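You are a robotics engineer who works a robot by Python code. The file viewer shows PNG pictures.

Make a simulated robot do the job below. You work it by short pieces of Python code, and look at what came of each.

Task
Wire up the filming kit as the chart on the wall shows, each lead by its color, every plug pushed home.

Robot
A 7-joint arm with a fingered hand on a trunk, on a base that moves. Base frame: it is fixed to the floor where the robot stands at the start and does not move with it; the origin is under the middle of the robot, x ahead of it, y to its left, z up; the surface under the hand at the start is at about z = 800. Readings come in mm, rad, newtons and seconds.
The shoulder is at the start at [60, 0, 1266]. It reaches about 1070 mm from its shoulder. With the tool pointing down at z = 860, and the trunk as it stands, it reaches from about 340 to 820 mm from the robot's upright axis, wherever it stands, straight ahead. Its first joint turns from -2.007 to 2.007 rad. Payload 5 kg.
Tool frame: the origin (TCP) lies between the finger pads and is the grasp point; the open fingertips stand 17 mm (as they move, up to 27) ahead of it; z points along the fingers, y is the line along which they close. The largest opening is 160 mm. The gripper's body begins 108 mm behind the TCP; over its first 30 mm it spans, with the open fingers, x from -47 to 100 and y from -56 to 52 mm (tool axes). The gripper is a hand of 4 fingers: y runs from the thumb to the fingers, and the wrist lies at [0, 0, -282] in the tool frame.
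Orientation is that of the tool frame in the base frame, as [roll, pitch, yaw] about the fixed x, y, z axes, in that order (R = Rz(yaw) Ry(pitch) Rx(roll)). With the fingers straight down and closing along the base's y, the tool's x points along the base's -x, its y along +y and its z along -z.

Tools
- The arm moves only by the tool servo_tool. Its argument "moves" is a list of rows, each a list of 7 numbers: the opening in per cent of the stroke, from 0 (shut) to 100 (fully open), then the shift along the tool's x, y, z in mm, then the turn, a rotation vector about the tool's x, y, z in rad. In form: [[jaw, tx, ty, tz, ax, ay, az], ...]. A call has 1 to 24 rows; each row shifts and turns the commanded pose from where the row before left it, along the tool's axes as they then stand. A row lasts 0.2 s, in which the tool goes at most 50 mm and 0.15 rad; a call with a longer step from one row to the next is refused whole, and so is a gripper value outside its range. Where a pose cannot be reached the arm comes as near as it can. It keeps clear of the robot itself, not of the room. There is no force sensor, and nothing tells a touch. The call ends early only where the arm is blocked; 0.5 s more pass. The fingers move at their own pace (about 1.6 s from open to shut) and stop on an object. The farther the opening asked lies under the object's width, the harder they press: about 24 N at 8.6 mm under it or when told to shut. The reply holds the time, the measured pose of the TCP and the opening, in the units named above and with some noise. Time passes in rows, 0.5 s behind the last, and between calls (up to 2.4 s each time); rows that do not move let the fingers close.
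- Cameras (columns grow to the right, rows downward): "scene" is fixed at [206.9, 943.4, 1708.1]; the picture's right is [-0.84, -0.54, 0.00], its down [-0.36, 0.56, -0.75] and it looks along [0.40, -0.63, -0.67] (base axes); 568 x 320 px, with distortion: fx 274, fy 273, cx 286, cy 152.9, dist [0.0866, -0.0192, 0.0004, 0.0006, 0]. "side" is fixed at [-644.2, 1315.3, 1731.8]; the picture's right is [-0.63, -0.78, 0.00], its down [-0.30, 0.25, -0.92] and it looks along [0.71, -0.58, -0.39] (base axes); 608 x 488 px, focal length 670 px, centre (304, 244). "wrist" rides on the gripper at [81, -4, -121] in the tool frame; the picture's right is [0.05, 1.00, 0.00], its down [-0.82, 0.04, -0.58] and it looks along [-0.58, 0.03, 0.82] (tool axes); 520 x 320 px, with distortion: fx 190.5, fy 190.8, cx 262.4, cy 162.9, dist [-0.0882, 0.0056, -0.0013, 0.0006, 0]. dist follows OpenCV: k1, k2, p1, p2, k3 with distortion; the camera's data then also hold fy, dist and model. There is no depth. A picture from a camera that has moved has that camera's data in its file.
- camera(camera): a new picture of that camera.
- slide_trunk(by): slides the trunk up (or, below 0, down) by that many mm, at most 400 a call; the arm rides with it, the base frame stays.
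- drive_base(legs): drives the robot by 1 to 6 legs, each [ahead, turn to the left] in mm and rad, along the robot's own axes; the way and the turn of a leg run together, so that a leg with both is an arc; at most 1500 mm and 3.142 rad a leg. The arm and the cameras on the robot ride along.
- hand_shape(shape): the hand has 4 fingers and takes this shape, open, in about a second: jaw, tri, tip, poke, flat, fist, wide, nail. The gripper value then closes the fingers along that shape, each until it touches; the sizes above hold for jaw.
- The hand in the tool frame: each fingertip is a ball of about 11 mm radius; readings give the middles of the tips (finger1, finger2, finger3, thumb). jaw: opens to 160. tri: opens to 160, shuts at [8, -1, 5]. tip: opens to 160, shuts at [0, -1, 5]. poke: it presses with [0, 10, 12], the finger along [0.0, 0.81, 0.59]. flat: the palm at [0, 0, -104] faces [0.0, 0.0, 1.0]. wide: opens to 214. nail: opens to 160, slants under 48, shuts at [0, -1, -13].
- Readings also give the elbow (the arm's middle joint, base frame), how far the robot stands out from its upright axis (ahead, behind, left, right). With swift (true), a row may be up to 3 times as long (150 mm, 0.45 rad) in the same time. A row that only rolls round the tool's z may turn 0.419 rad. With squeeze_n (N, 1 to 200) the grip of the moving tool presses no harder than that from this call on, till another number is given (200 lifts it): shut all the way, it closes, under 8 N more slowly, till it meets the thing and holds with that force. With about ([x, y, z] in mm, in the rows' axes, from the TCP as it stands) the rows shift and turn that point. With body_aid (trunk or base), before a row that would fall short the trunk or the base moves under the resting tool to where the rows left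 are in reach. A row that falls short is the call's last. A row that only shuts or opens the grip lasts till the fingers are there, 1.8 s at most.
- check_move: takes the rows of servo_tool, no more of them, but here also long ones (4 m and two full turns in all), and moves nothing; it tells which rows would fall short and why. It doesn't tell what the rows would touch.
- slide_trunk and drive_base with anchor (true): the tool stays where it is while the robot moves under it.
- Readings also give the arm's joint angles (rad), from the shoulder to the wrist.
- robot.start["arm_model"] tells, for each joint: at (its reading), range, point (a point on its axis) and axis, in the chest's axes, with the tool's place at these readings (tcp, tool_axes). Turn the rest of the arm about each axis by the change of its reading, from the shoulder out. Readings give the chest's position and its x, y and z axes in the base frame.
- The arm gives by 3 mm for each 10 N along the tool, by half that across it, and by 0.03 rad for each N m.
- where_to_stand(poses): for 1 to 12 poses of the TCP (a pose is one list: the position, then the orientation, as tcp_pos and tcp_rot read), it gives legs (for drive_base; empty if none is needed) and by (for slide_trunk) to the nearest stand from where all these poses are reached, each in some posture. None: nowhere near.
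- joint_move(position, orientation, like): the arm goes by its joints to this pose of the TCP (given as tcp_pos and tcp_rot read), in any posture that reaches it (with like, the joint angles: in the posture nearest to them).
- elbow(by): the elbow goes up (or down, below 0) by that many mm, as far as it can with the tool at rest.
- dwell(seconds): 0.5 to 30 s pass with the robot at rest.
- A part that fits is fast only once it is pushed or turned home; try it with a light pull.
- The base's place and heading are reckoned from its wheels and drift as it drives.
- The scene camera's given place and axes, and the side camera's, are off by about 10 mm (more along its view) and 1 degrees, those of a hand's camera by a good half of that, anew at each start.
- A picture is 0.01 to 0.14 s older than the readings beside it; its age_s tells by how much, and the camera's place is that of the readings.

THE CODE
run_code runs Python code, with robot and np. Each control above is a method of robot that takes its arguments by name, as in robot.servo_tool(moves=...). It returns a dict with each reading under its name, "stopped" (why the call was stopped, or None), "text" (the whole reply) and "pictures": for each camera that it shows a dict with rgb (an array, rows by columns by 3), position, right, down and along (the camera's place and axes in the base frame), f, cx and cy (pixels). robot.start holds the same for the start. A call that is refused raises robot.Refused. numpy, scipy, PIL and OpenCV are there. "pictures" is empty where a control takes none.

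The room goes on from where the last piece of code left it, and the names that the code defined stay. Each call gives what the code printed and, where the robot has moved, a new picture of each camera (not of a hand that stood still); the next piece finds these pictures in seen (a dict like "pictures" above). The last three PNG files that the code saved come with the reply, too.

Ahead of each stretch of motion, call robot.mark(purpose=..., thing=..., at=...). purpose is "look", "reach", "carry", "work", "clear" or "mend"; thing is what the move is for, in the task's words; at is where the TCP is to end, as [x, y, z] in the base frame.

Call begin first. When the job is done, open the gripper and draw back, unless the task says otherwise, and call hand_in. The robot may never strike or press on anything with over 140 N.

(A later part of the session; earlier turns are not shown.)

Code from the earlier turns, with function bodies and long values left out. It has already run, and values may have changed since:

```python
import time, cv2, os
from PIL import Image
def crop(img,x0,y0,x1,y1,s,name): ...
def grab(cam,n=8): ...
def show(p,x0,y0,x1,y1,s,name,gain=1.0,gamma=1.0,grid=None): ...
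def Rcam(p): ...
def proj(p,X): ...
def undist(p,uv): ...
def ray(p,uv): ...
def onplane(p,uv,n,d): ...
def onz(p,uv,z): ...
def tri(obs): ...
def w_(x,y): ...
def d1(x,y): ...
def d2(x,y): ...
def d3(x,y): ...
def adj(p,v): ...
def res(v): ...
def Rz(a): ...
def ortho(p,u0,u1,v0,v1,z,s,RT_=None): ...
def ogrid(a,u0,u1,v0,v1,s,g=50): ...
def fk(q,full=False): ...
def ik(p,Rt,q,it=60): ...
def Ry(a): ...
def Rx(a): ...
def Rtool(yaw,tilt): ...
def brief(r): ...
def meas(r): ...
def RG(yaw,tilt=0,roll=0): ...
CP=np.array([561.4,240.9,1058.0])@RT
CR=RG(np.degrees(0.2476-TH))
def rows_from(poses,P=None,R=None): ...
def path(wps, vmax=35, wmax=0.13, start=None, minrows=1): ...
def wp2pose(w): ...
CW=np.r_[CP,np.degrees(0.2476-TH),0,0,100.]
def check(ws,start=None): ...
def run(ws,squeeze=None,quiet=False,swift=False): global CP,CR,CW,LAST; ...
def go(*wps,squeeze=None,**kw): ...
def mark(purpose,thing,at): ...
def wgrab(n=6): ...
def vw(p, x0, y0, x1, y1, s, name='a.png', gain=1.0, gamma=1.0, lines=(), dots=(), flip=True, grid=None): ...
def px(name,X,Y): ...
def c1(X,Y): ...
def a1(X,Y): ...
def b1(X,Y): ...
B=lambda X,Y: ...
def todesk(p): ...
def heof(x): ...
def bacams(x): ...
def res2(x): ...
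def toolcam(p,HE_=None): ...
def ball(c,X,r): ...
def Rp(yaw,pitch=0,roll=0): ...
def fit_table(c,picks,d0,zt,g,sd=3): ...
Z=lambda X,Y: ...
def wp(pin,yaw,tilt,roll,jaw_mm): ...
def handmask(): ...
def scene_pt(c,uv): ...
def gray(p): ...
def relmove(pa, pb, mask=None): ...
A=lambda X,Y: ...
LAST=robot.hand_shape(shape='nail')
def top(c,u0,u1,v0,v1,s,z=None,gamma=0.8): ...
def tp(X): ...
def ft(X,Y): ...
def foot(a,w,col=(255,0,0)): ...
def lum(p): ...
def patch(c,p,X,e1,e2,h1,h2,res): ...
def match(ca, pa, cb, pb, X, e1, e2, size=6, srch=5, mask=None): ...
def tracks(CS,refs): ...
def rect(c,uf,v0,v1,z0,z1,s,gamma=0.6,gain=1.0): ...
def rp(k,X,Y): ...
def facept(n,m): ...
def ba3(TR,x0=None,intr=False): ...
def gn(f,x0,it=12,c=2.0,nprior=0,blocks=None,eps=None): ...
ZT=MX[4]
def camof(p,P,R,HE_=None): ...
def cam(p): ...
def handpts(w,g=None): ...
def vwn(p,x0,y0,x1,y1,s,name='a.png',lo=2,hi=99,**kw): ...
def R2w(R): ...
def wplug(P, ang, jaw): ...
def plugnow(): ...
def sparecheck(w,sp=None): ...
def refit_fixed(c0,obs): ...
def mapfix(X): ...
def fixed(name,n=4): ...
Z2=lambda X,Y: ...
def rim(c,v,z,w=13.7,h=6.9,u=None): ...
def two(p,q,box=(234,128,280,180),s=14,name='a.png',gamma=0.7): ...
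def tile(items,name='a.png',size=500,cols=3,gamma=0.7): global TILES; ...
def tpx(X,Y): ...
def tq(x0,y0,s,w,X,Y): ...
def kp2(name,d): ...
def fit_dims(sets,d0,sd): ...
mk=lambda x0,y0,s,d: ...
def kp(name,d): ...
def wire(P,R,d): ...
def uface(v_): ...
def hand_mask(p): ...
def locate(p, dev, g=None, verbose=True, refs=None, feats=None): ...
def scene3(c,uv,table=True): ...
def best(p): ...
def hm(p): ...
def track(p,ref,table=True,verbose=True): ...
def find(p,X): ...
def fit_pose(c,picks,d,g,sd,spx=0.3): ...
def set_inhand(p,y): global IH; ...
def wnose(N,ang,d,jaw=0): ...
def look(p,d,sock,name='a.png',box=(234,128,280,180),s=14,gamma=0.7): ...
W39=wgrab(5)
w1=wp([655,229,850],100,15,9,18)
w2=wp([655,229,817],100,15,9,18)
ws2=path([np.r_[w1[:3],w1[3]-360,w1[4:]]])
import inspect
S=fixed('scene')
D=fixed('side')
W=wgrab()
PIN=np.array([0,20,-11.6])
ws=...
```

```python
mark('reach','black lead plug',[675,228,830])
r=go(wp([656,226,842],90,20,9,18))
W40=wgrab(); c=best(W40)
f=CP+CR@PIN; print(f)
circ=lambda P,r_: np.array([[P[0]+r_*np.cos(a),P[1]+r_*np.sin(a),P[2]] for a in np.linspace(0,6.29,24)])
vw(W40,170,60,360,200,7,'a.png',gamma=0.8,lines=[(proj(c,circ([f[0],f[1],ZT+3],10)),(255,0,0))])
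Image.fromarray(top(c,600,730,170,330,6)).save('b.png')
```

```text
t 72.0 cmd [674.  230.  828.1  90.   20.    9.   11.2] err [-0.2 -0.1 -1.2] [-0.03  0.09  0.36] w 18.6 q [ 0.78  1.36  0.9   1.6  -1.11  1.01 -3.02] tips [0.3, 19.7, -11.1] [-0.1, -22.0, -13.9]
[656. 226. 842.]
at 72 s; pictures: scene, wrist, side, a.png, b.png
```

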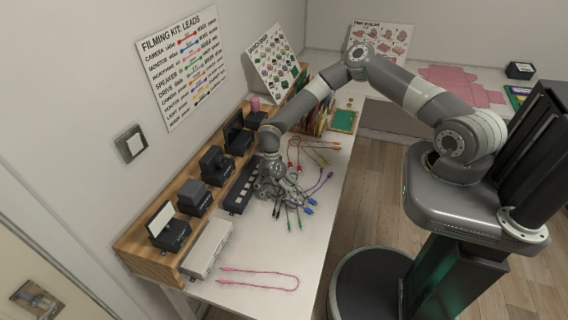

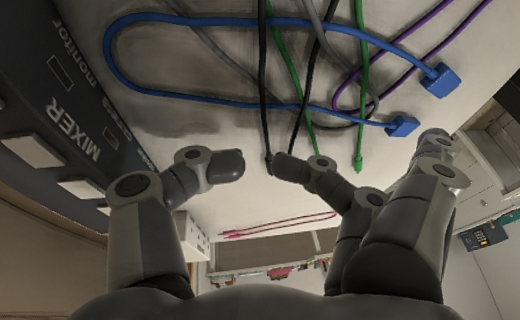

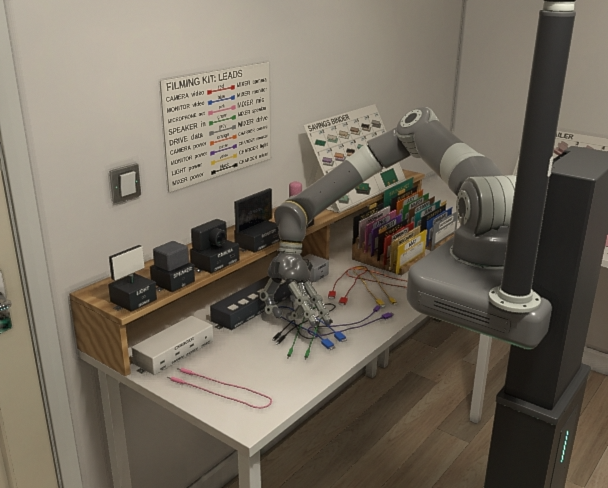

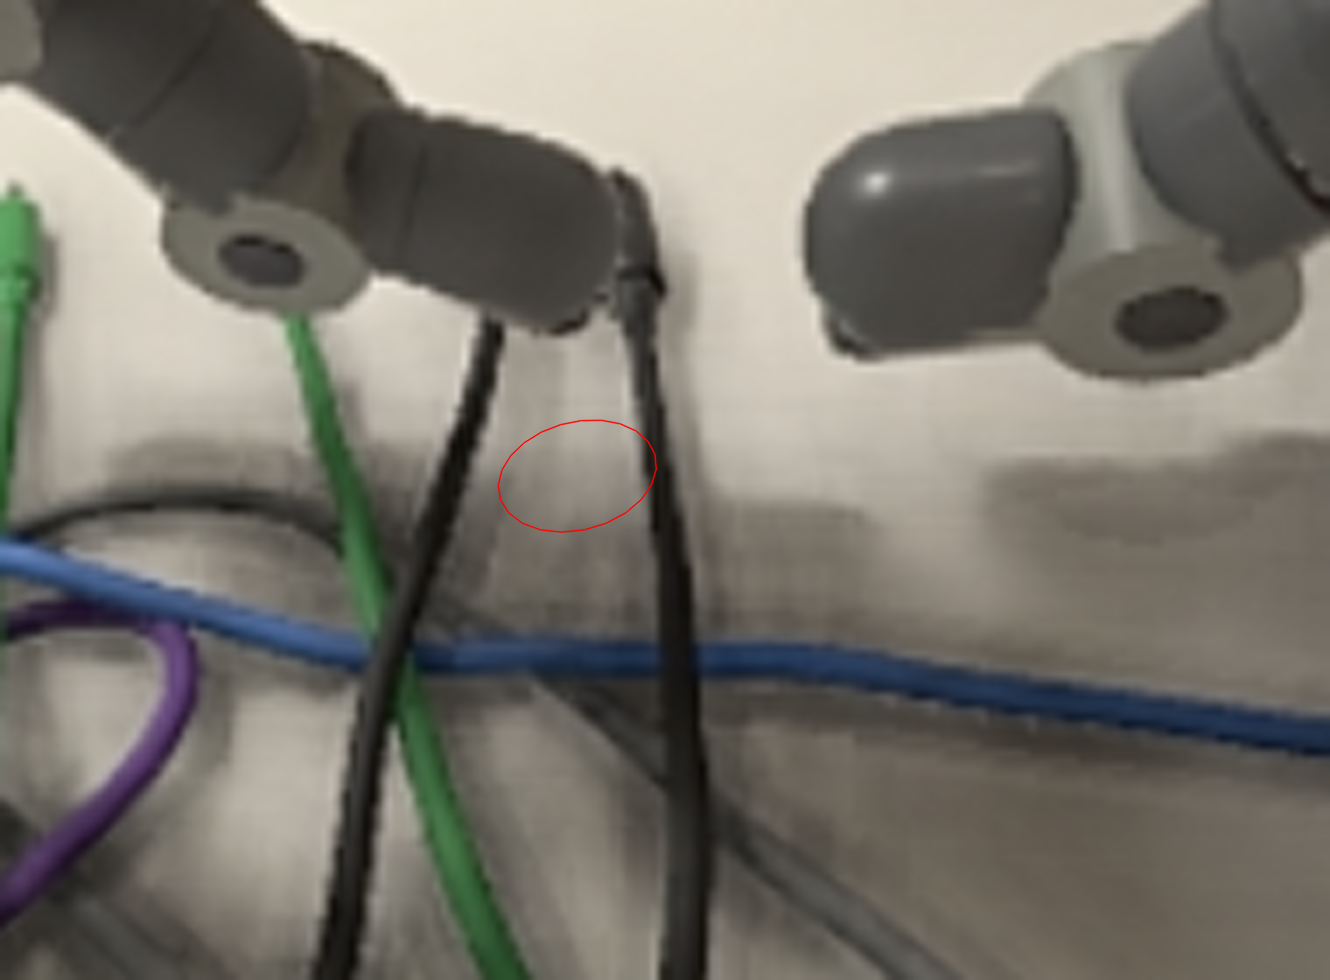

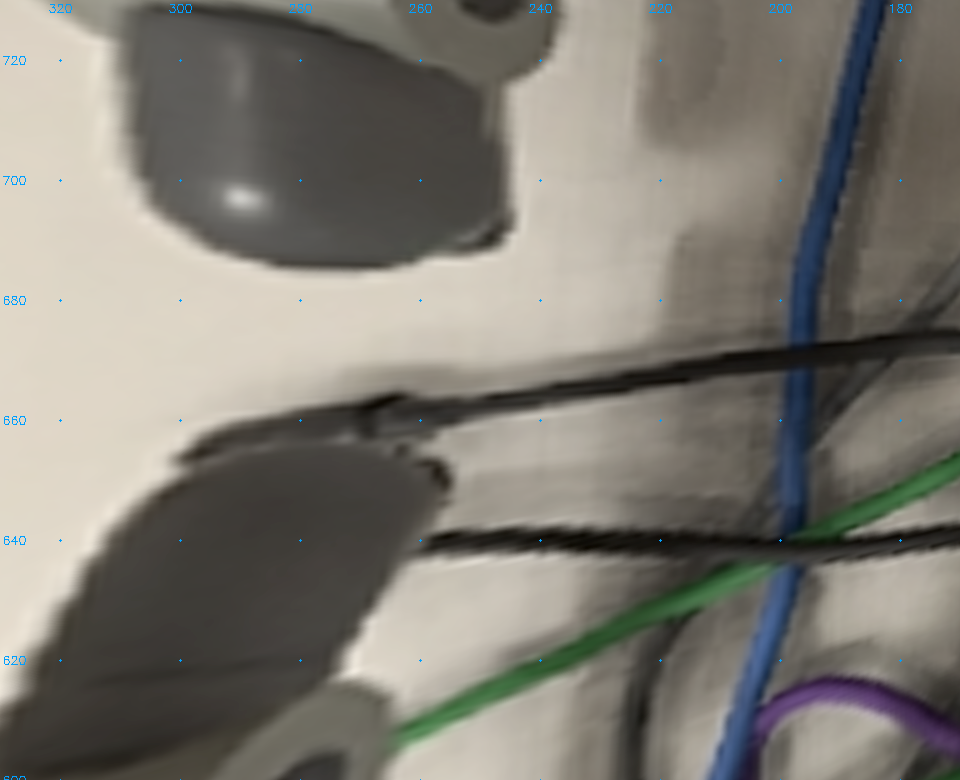

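```python
ws=path([wp([653,233,823],90,17,8,18),wp([657,236,817],90,16,7.5,18),wp([676,243,817],90,16,7.5,18)],vmax=14)
print(check(ws)[:200])
r=run(ws)
W41=wgrab(); c=best(W41)
vw(W41,170,60,360,200,7,'a.png',gamma=0.8)
Image.fromarray(top(c,600,730,170,330,6)).save('b.png')
D=fixed('side'); vw(D,240,280,360,380,9,'c.png',flip=False,gamma=0.8);
```

```text
every row is in reach
fingertips at the last pose, as now bent (base frame): [[507.0, 338.0, 826.0], [603.0, 391.0, 816.0], [496.0, 394.0, 842.0], [644.0, 400.0, 814.0]]
t 73.4 cmd [694.4 246.2 803.3  90.   16.    7.5  11.2] err [-6.7 -0.7 -0.6] [ 0.05 -0.53 -0.77] w 16.7 q [ 0.69  1.38  0.85  1.57 -1.15  0.93 -2.9 ] tips [0.3, 19.7, -11.1] [0.2, -18.5, -15.2]
at 73 s; pictures: scene, wrist, side, a.png, b.png, c.png
```

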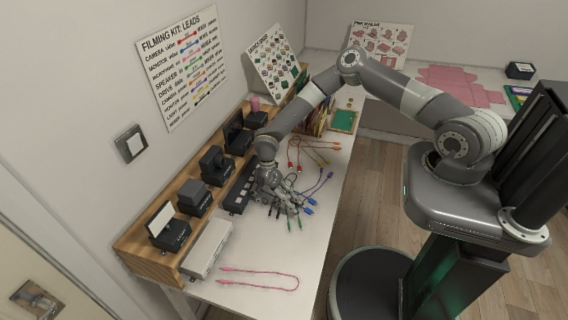

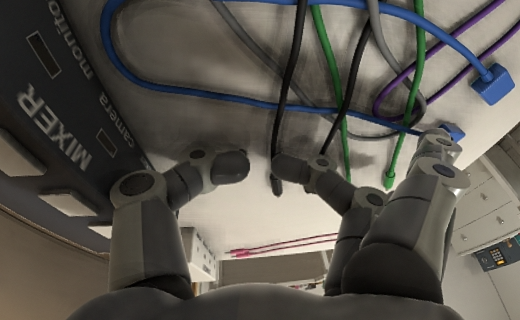

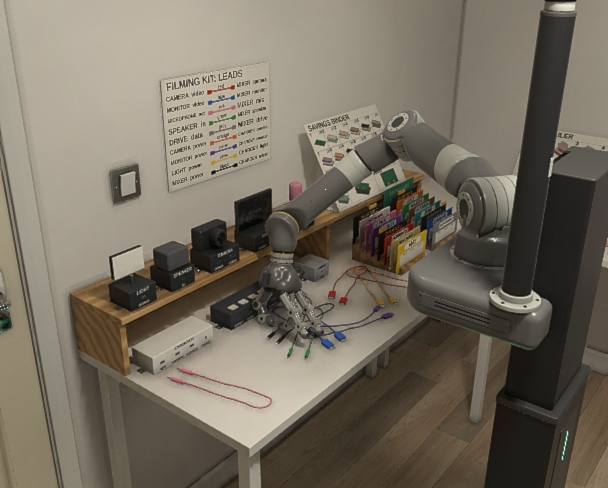

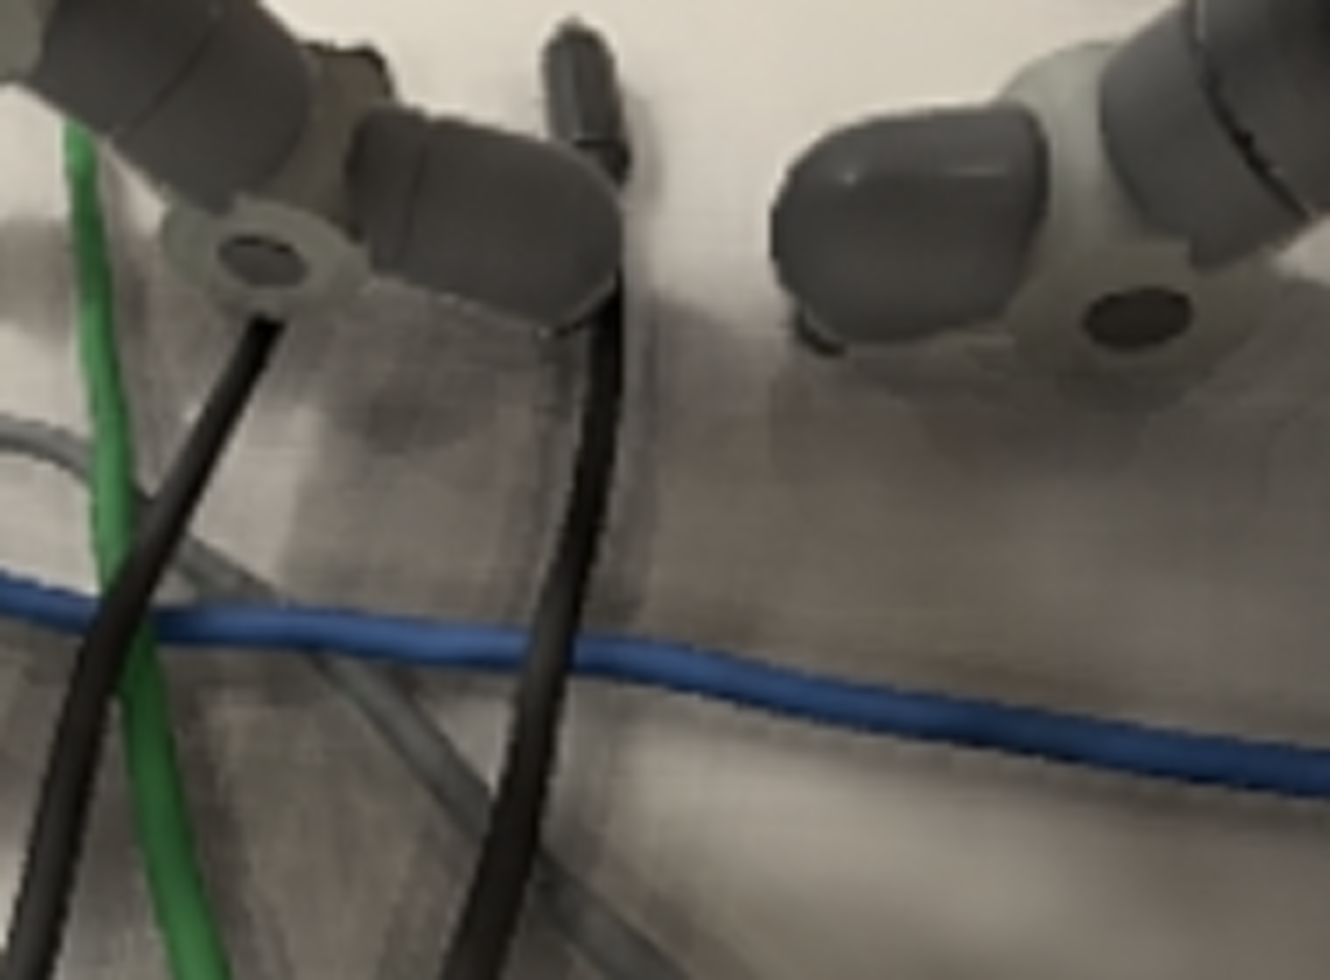

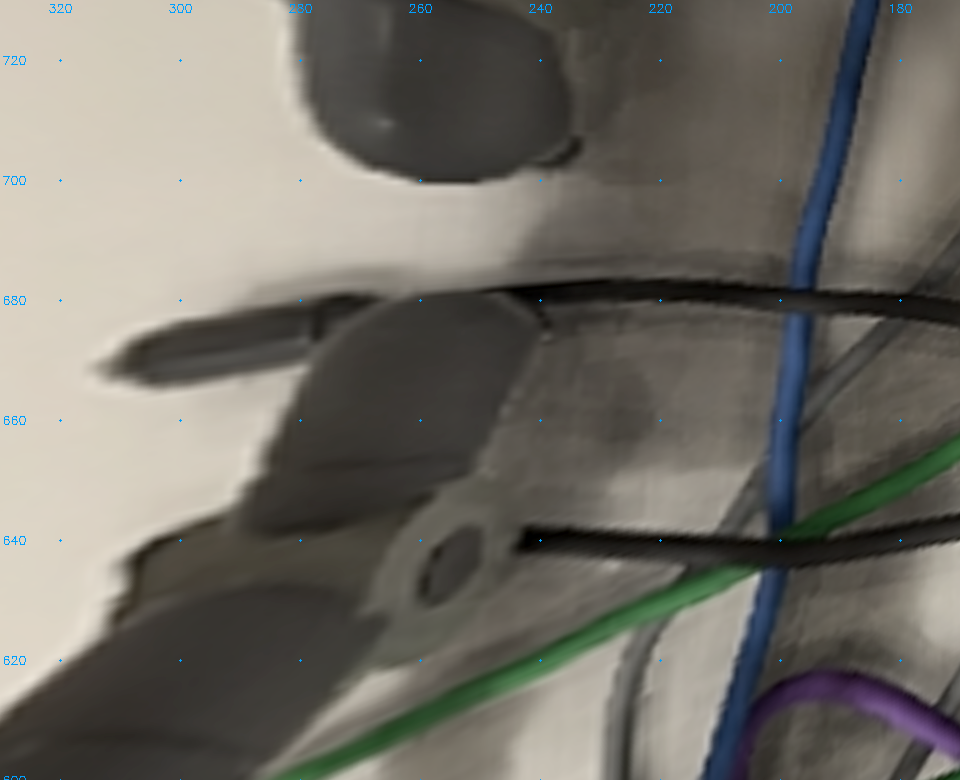

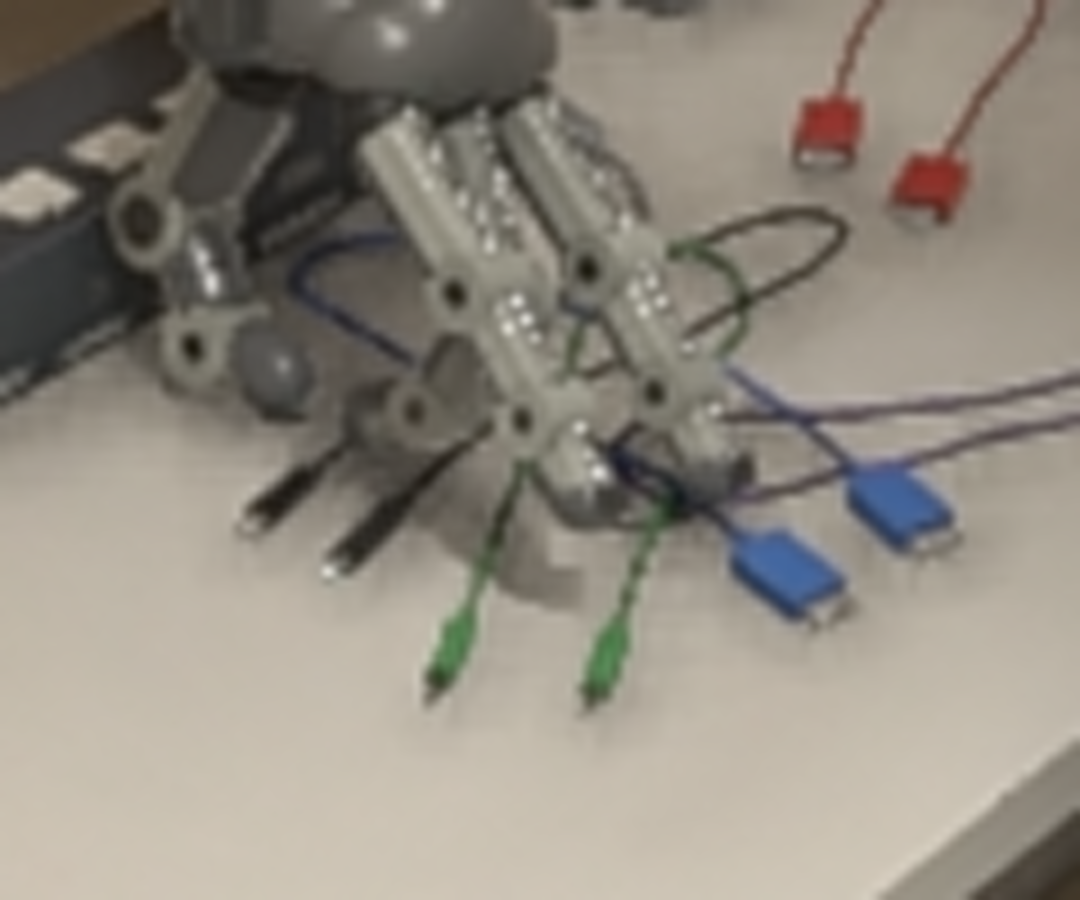

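```python
r=robot.camera(camera='wrist'); print(r['text'][:600])
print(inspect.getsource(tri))
P,R=meas(LAST); print(P, P+R@np.array(LAST['fingertips'][3]), P+R@np.array(LAST['fingertips'][1]),P+R@np.array(LAST['fingertips'][0]))
W41['TP'],W41['TR']=P,R; c=best(W41)
vw(W41,40,120,200,260,8,'a.png',gamma=0.7)
S=fixed('scene'); vw(S,220,150,310,230,12,'b.png',flip=False,gamma=0.7)
print(tri([c,D],[np.array([135.,185]),px('c',147,217)]))
```

```text
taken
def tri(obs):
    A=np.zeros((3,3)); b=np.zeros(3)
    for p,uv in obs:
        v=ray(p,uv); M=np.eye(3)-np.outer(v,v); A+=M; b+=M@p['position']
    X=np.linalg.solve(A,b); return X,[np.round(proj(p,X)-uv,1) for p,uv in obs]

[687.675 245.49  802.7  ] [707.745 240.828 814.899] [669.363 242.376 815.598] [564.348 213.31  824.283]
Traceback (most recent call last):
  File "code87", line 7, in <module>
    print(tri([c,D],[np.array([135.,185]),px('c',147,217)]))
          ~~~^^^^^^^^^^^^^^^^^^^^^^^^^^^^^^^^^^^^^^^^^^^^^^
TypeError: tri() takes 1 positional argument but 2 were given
at 73 s; pictures: a.png, b.png
```

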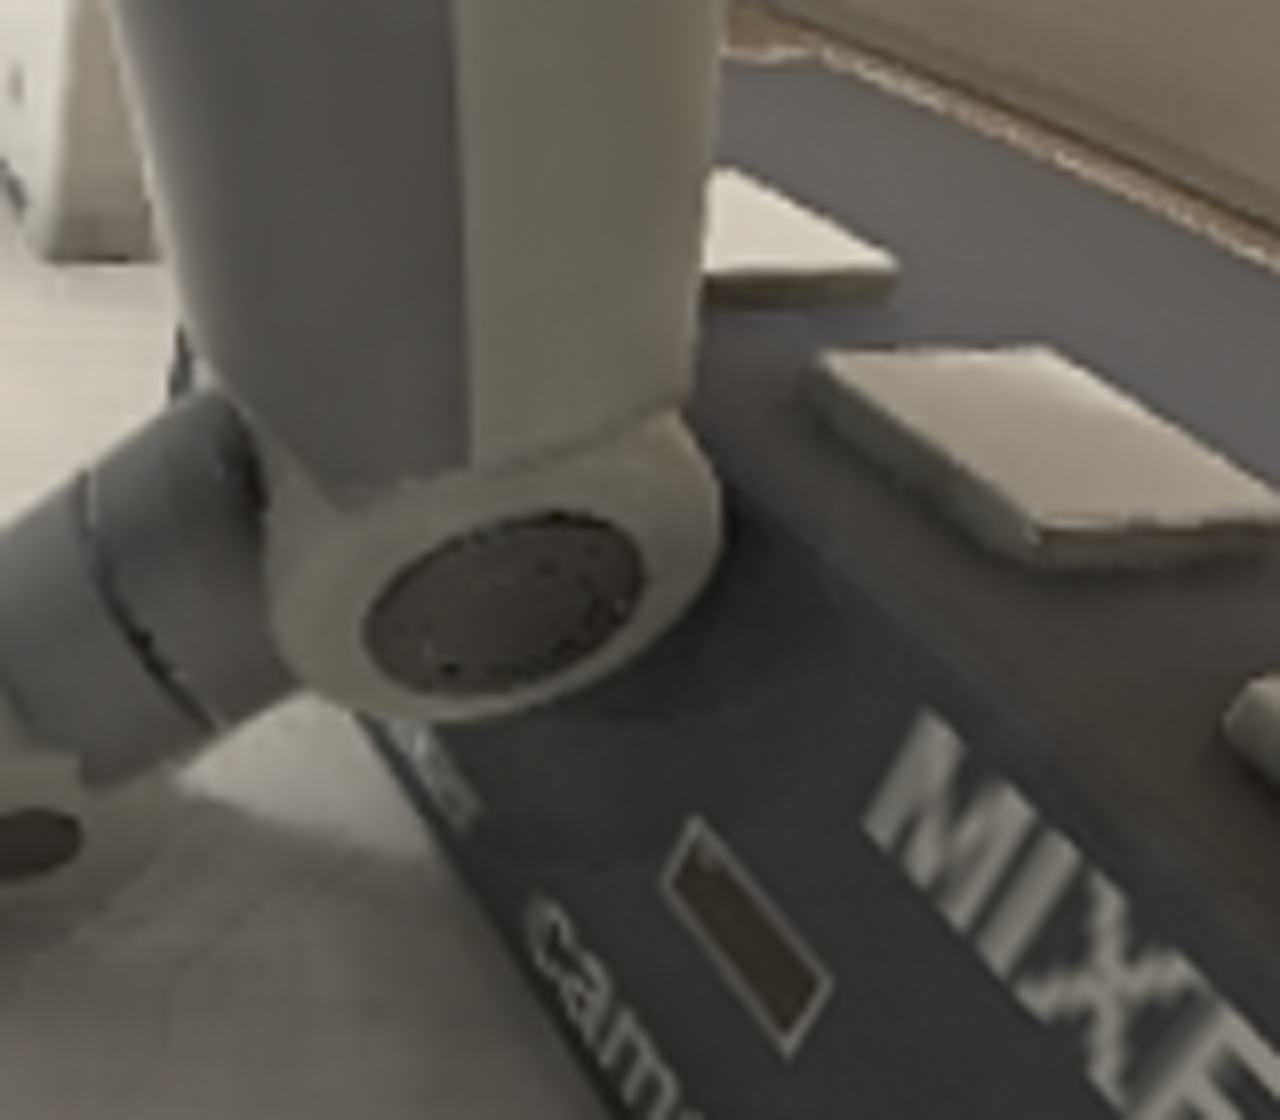

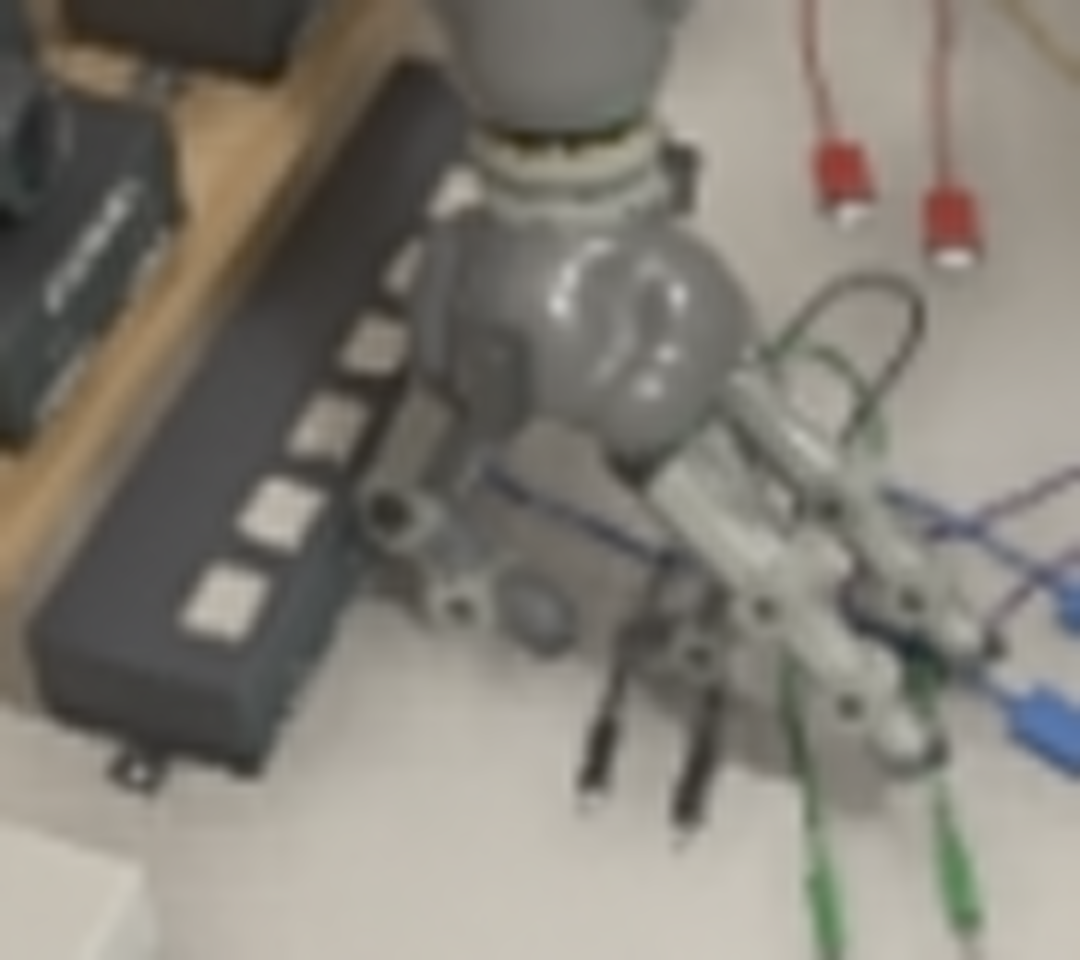

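```python
P,R=meas(LAST)
def tl(obs):
    X,e=tri(obs); return (R.T@(X-P)).round(1),X.round(1),e
vw(D,240,280,360,380,9,'c.png',flip=False,gamma=0.8)
# outer faces of joints seen from +v side in scene/side
print('thumb up',tl([(S,px('b',390,513)),(D,px('c',147,217))]))
print('thumb lo',tl([(S,px('b',460,608)),(D,px('c',193,347))]))
print('fing lo',tl([(S,px('b',698,652)),(D,px('c',413,411))]))
print('sp up',tl([(S,px('b',764,608)),(D,px('c',455,293))]))
print('sp lo',tl([(S,px('b',850,706)),(D,px('c',522,420))]))
print('k2 nose',tl([(S,px('b',591,800)),(D,px('c',245,530))]))
print('k1 nose',tl([(S,px('b',683,843)),(D,px('c',328,575))]))
def cyl(P,yaw,pitch,segs,n=12):
    # P: shoulder; segs: (x0,x1,r)
    R=Rp(yaw,pitch); L=[]; a=np.linspace(0,2*np.pi,n*2+1)
    for x0,x1,r_ in segs:
        for x in (x0,x1): L.append(P+np.stack([np.full_like(a,x),r_*np.cos(a),r_*np.sin(a)],1)@R.T)
    return L
BAR=[(-26,0,5),(0,9,2.75)]
Image.fromarray(top(c,620,700,250,330,12,z=ZT+5)).save('b.png')
vwn(W41,255,140,305,205,16,'a.png',gamma=0.7);
```

```text
thumb up (array([-16.8, -62.7, -56.2]), array([757. , 245.2, 853.3]), [array([ 0.2, -0.2]), array([-0.4,  0.1])])
thumb lo (array([-14.4, -41. , -20.9]), array([731.4, 253. , 821.6]), [array([ 0., -0.]), array([-0.1,  0. ])])
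fing lo (array([-12.1,  44.3, -20.3]), array([646.5, 252.1, 830.7]), [array([-0.1,  0.1]), array([ 0.1, -0.1])])
sp up (array([-45.1,  81.7, -67. ]), array([616.2, 271.3, 889. ]), [array([ 0., -0.]), array([-0.1,  0. ])])
sp lo (array([-44.8, 109.7, -36.5]), array([585. , 279.8, 863.1]), [array([ 0., -0.]), array([-0.1,  0. ])])
k2 nose (array([-55.9,  22.8,  13.7]), array([666.1, 303.3, 807.7]), [array([-0.2,  0.2]), array([ 0.4, -0.2])])
k1 nose (array([-59.7,  57.2,  18.5]), array([631.6, 308.7, 808.3]), [array([-0.,  0.]), array([ 0., -0.])])
at 73 s; pictures: c.png, b.png, a.png
```

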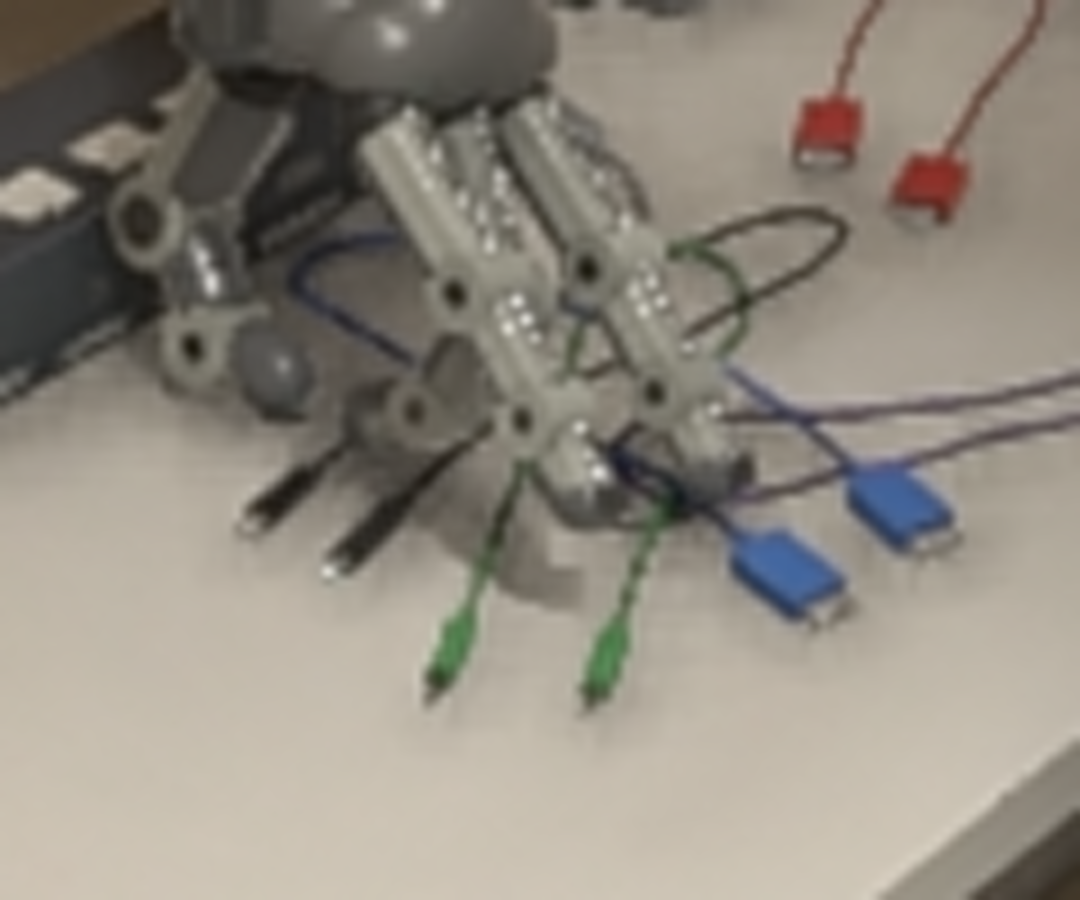

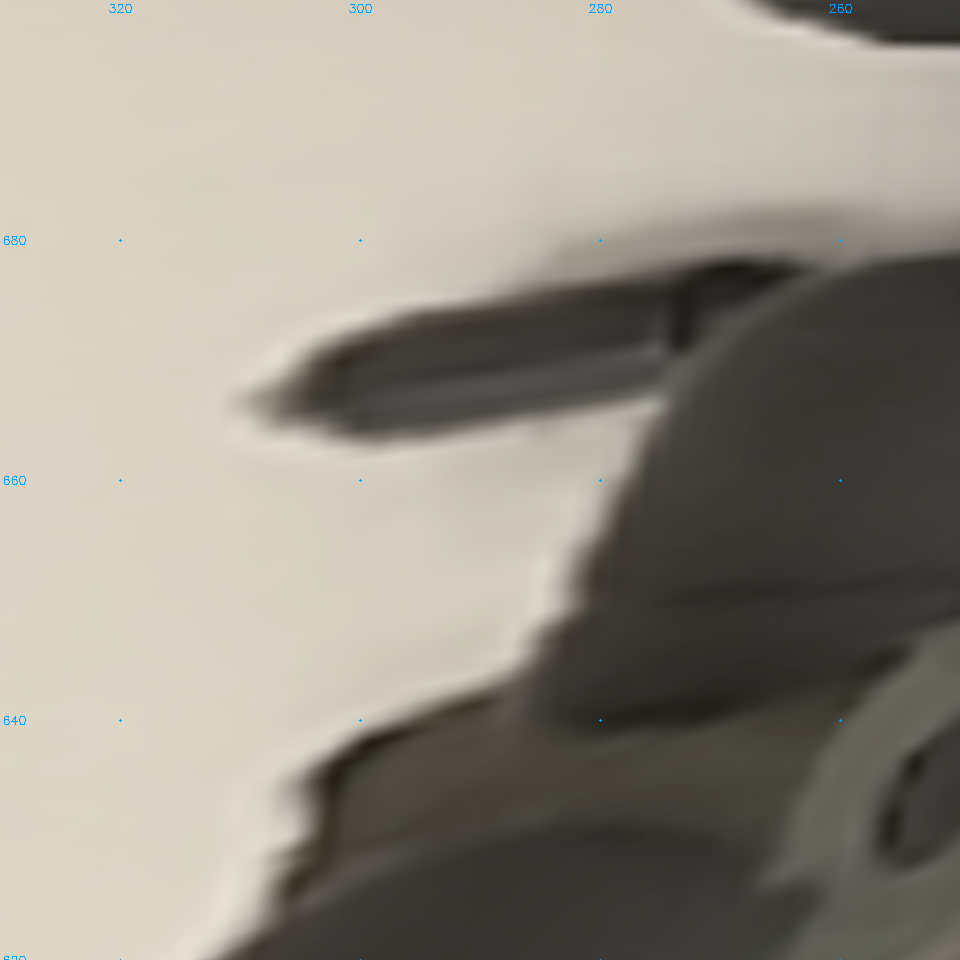

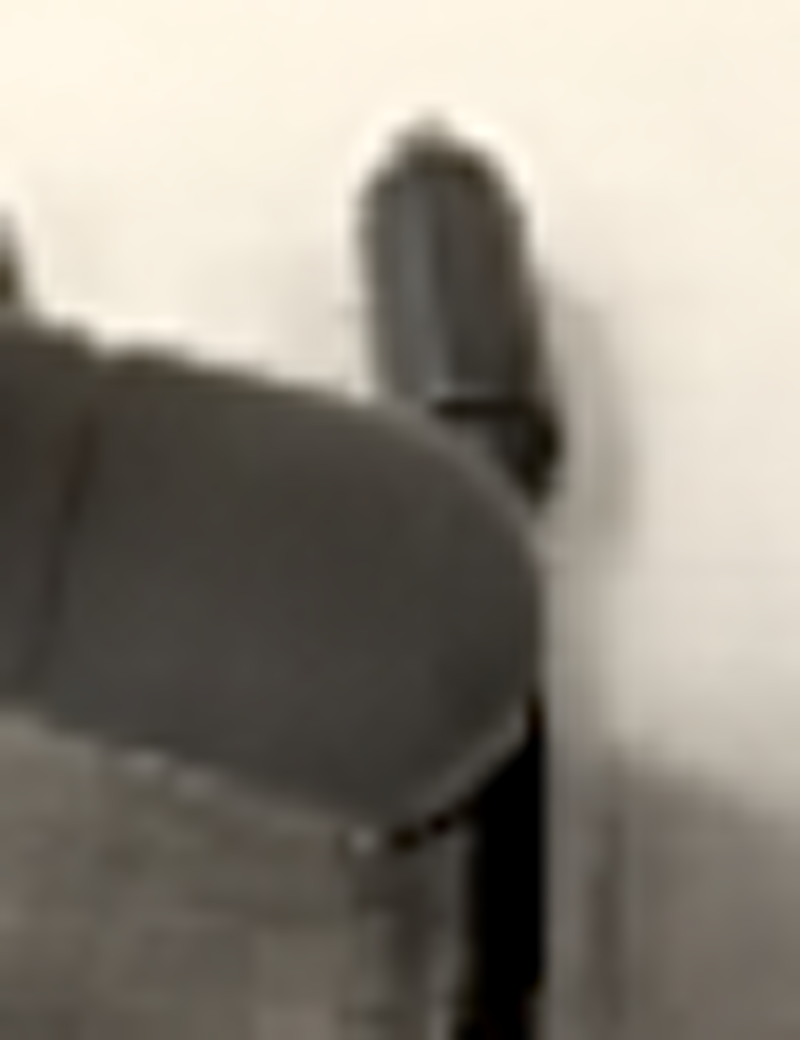

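```python
PINM=np.array([0,-1,-12.7]); PIN=PINM.copy()
mark('reach','black lead plug',[671,283,803])
ws=path([wp([679,247,818],90,16,7,18),wp([673,268,821],93,15,6,18),wp([672,279,819],94,15,5.5,18),wp([672,279.5,815.6],94,15,5.5,18)],vmax=16)
print(check(ws)[:200])
r=run(ws)
W42=wgrab(); c=best(W42)
vwn(W42,215,120,315,195,13,'a.png',gamma=0.7)
D=fixed('side'); vw(D,240,290,340,380,10,'c.png',flip=False,gamma=0.8);
```

```text
every row is in reach
fingertips at the last pose, as now bent (base frame): [[479.0, 360.0, 822.0], [571.0, 420.0, 816.0], [463.0, 416.0, 838.0], [608.0, 430.0, 815.0]]
t 74.9 cmd [669.6 282.6 803.5  94.   15.    5.5  11.2] err [-0.1  0.9  0.3] [ 0.03 -0.1  -0.05] w 18.3 q [ 0.64  1.34  0.85  1.66 -1.2   0.88 -2.82] tips [-0.4, 19.1, -11.9] [0.2, -21.8, -13.4]
at 75 s; pictures: scene, wrist, side, a.png, c.png
```

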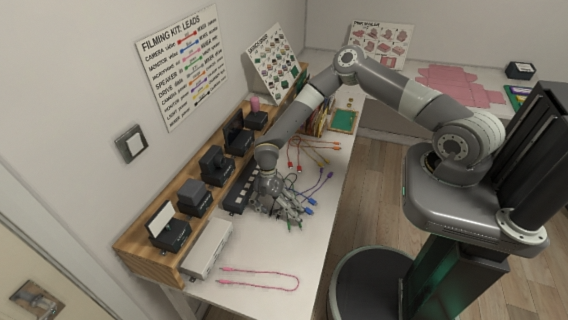

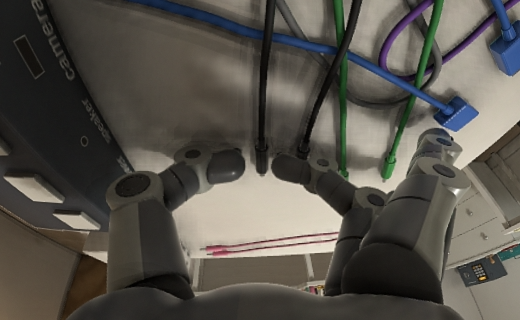

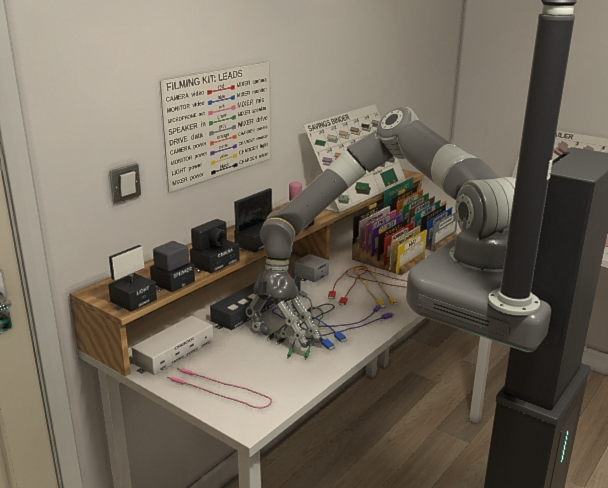

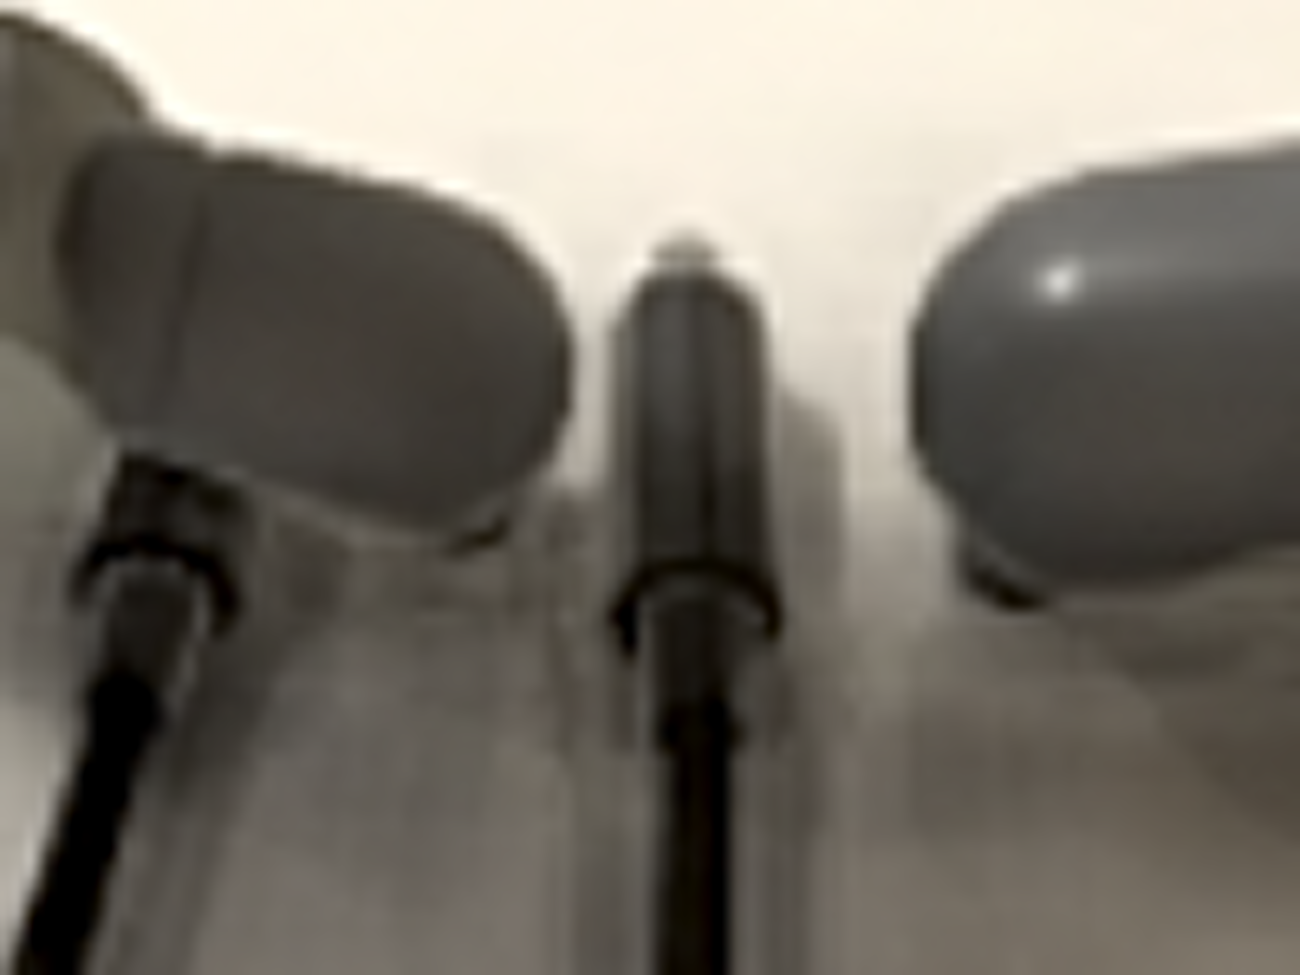

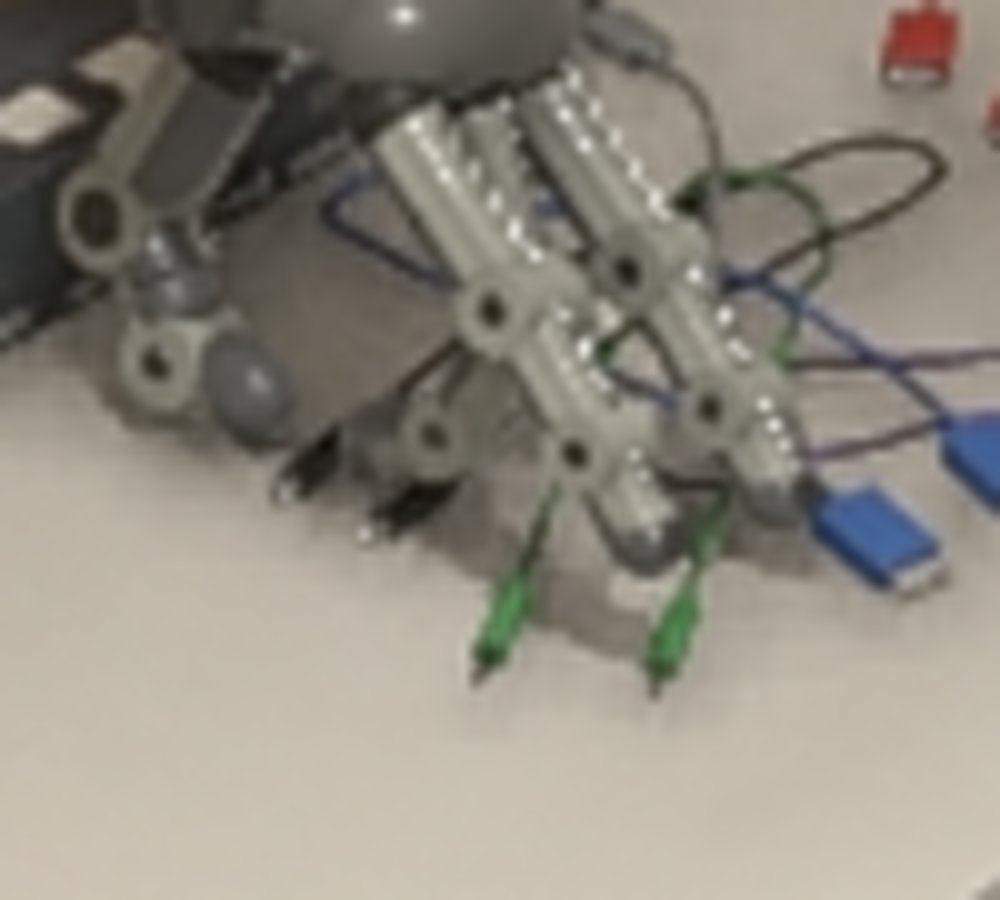

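```python
w0=wp([671,279.5,815.0],94,15,4.5,18); w1=w0.copy(); w1[6]=0
run([w0,w1],squeeze=5)
mark('carry','black lead plug',[675,290,825])
ws=[wp([671,280,815+dz],94,15,ro,0) for dz,ro in [(4,5),(11,6.5),(18,8),(22,9)]]
r=run(ws)
W43=wgrab(); c=best(W43); print(r['fingertips'])
vwn(W43,215,120,315,195,13,'a.png',gamma=0.7)
D=fixed('side'); vw(D,240,280,340,370,10,'c.png',flip=False,gamma=0.8);
```

```text
t 77.0 cmd [668.8 282.6 802.8  94.   15.    4.5   0. ] err [0.1 0.6 0.4] [-0.06  0.12 -0.08] w 2.9 q [ 0.64  1.33  0.85  1.68 -1.21  0.86 -2.8 ] tips [0.5, 10.6, -12.0] [0.5, -16.3, -13.7]
t 78.3 cmd [667.9 283.1 825.   94.   15.    9.    0. ] err [-1.6 -0.3  0.9] [-0.08 -0.11 -0.26] w 1.7 q [ 0.63  1.32  0.87  1.64 -1.16  0.99 -2.88] tips [-0.5, 11.0, -11.0] [-0.1, -16.1, -13.7]
[[29.9, 109.3, -2.6], [-0.5, 11.0, -11.0], [-29.6, 108.9, -3.0], [-0.1, -16.1, -13.7]]
at 78 s; pictures: scene, wrist, side, a.png, c.png
```

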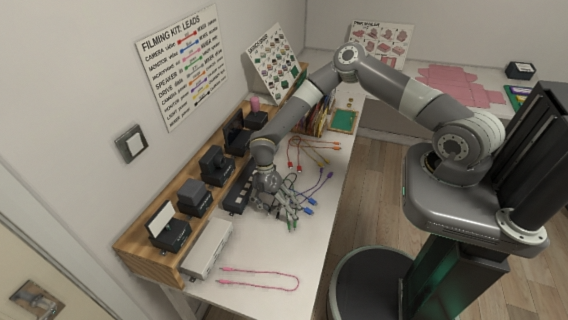

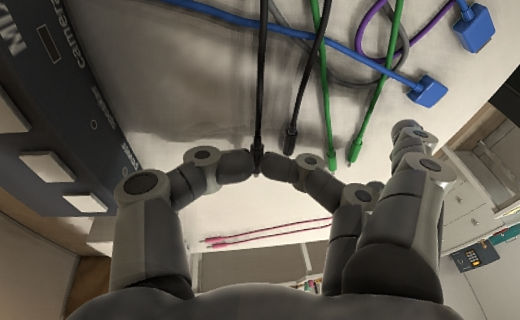

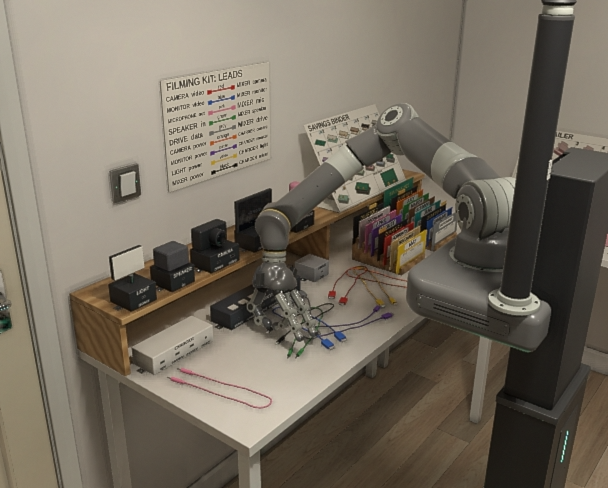

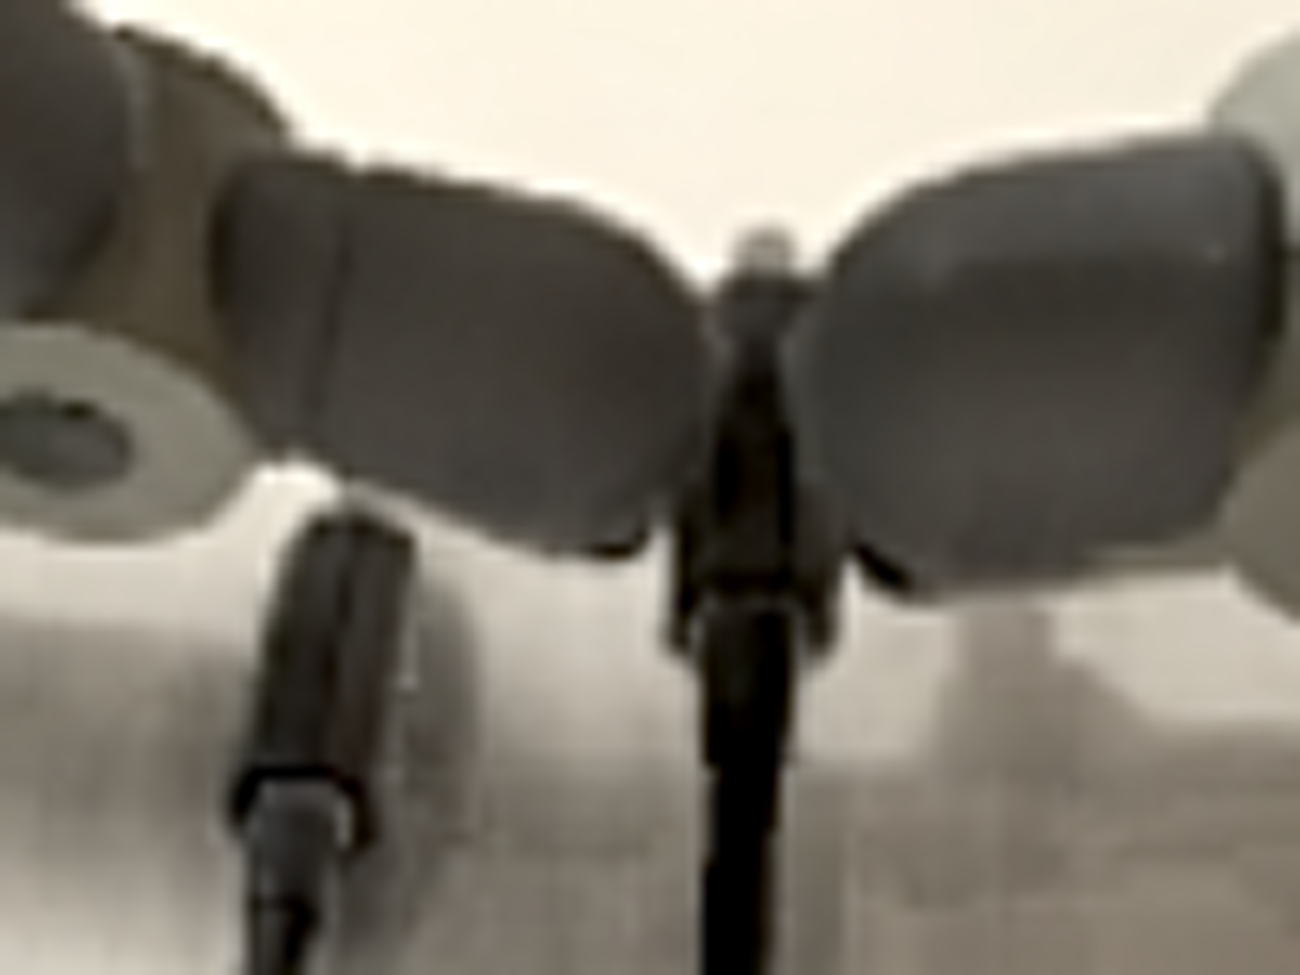

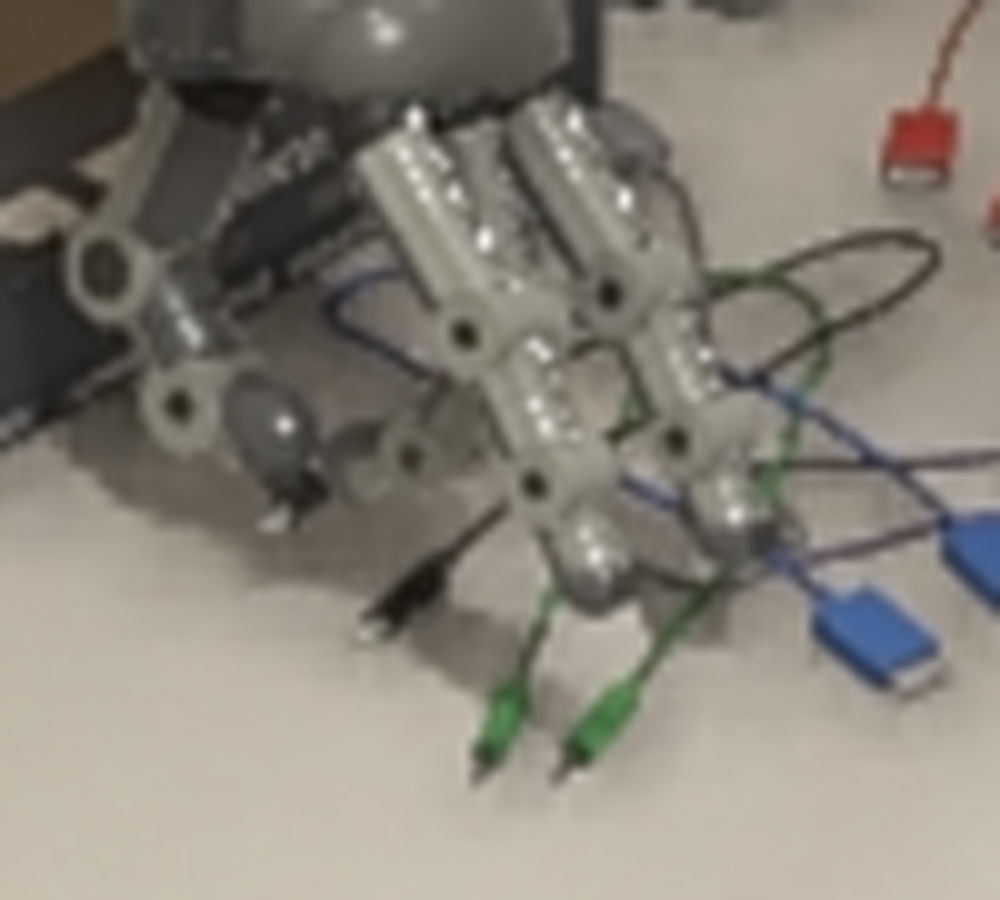

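```python
c39=best(W39)
vwn(W39,355,92,410,128,24,'a.png',gamma=0.8)
S=fixed('scene'); vw(S,245,185,295,230,20,'b.png',flip=False,gamma=0.8)
vwn(W39,420,20,485,85,16,'d.png',gamma=0.8);
```

```text
at 78 s; pictures: a.png, b.png, d.png
```

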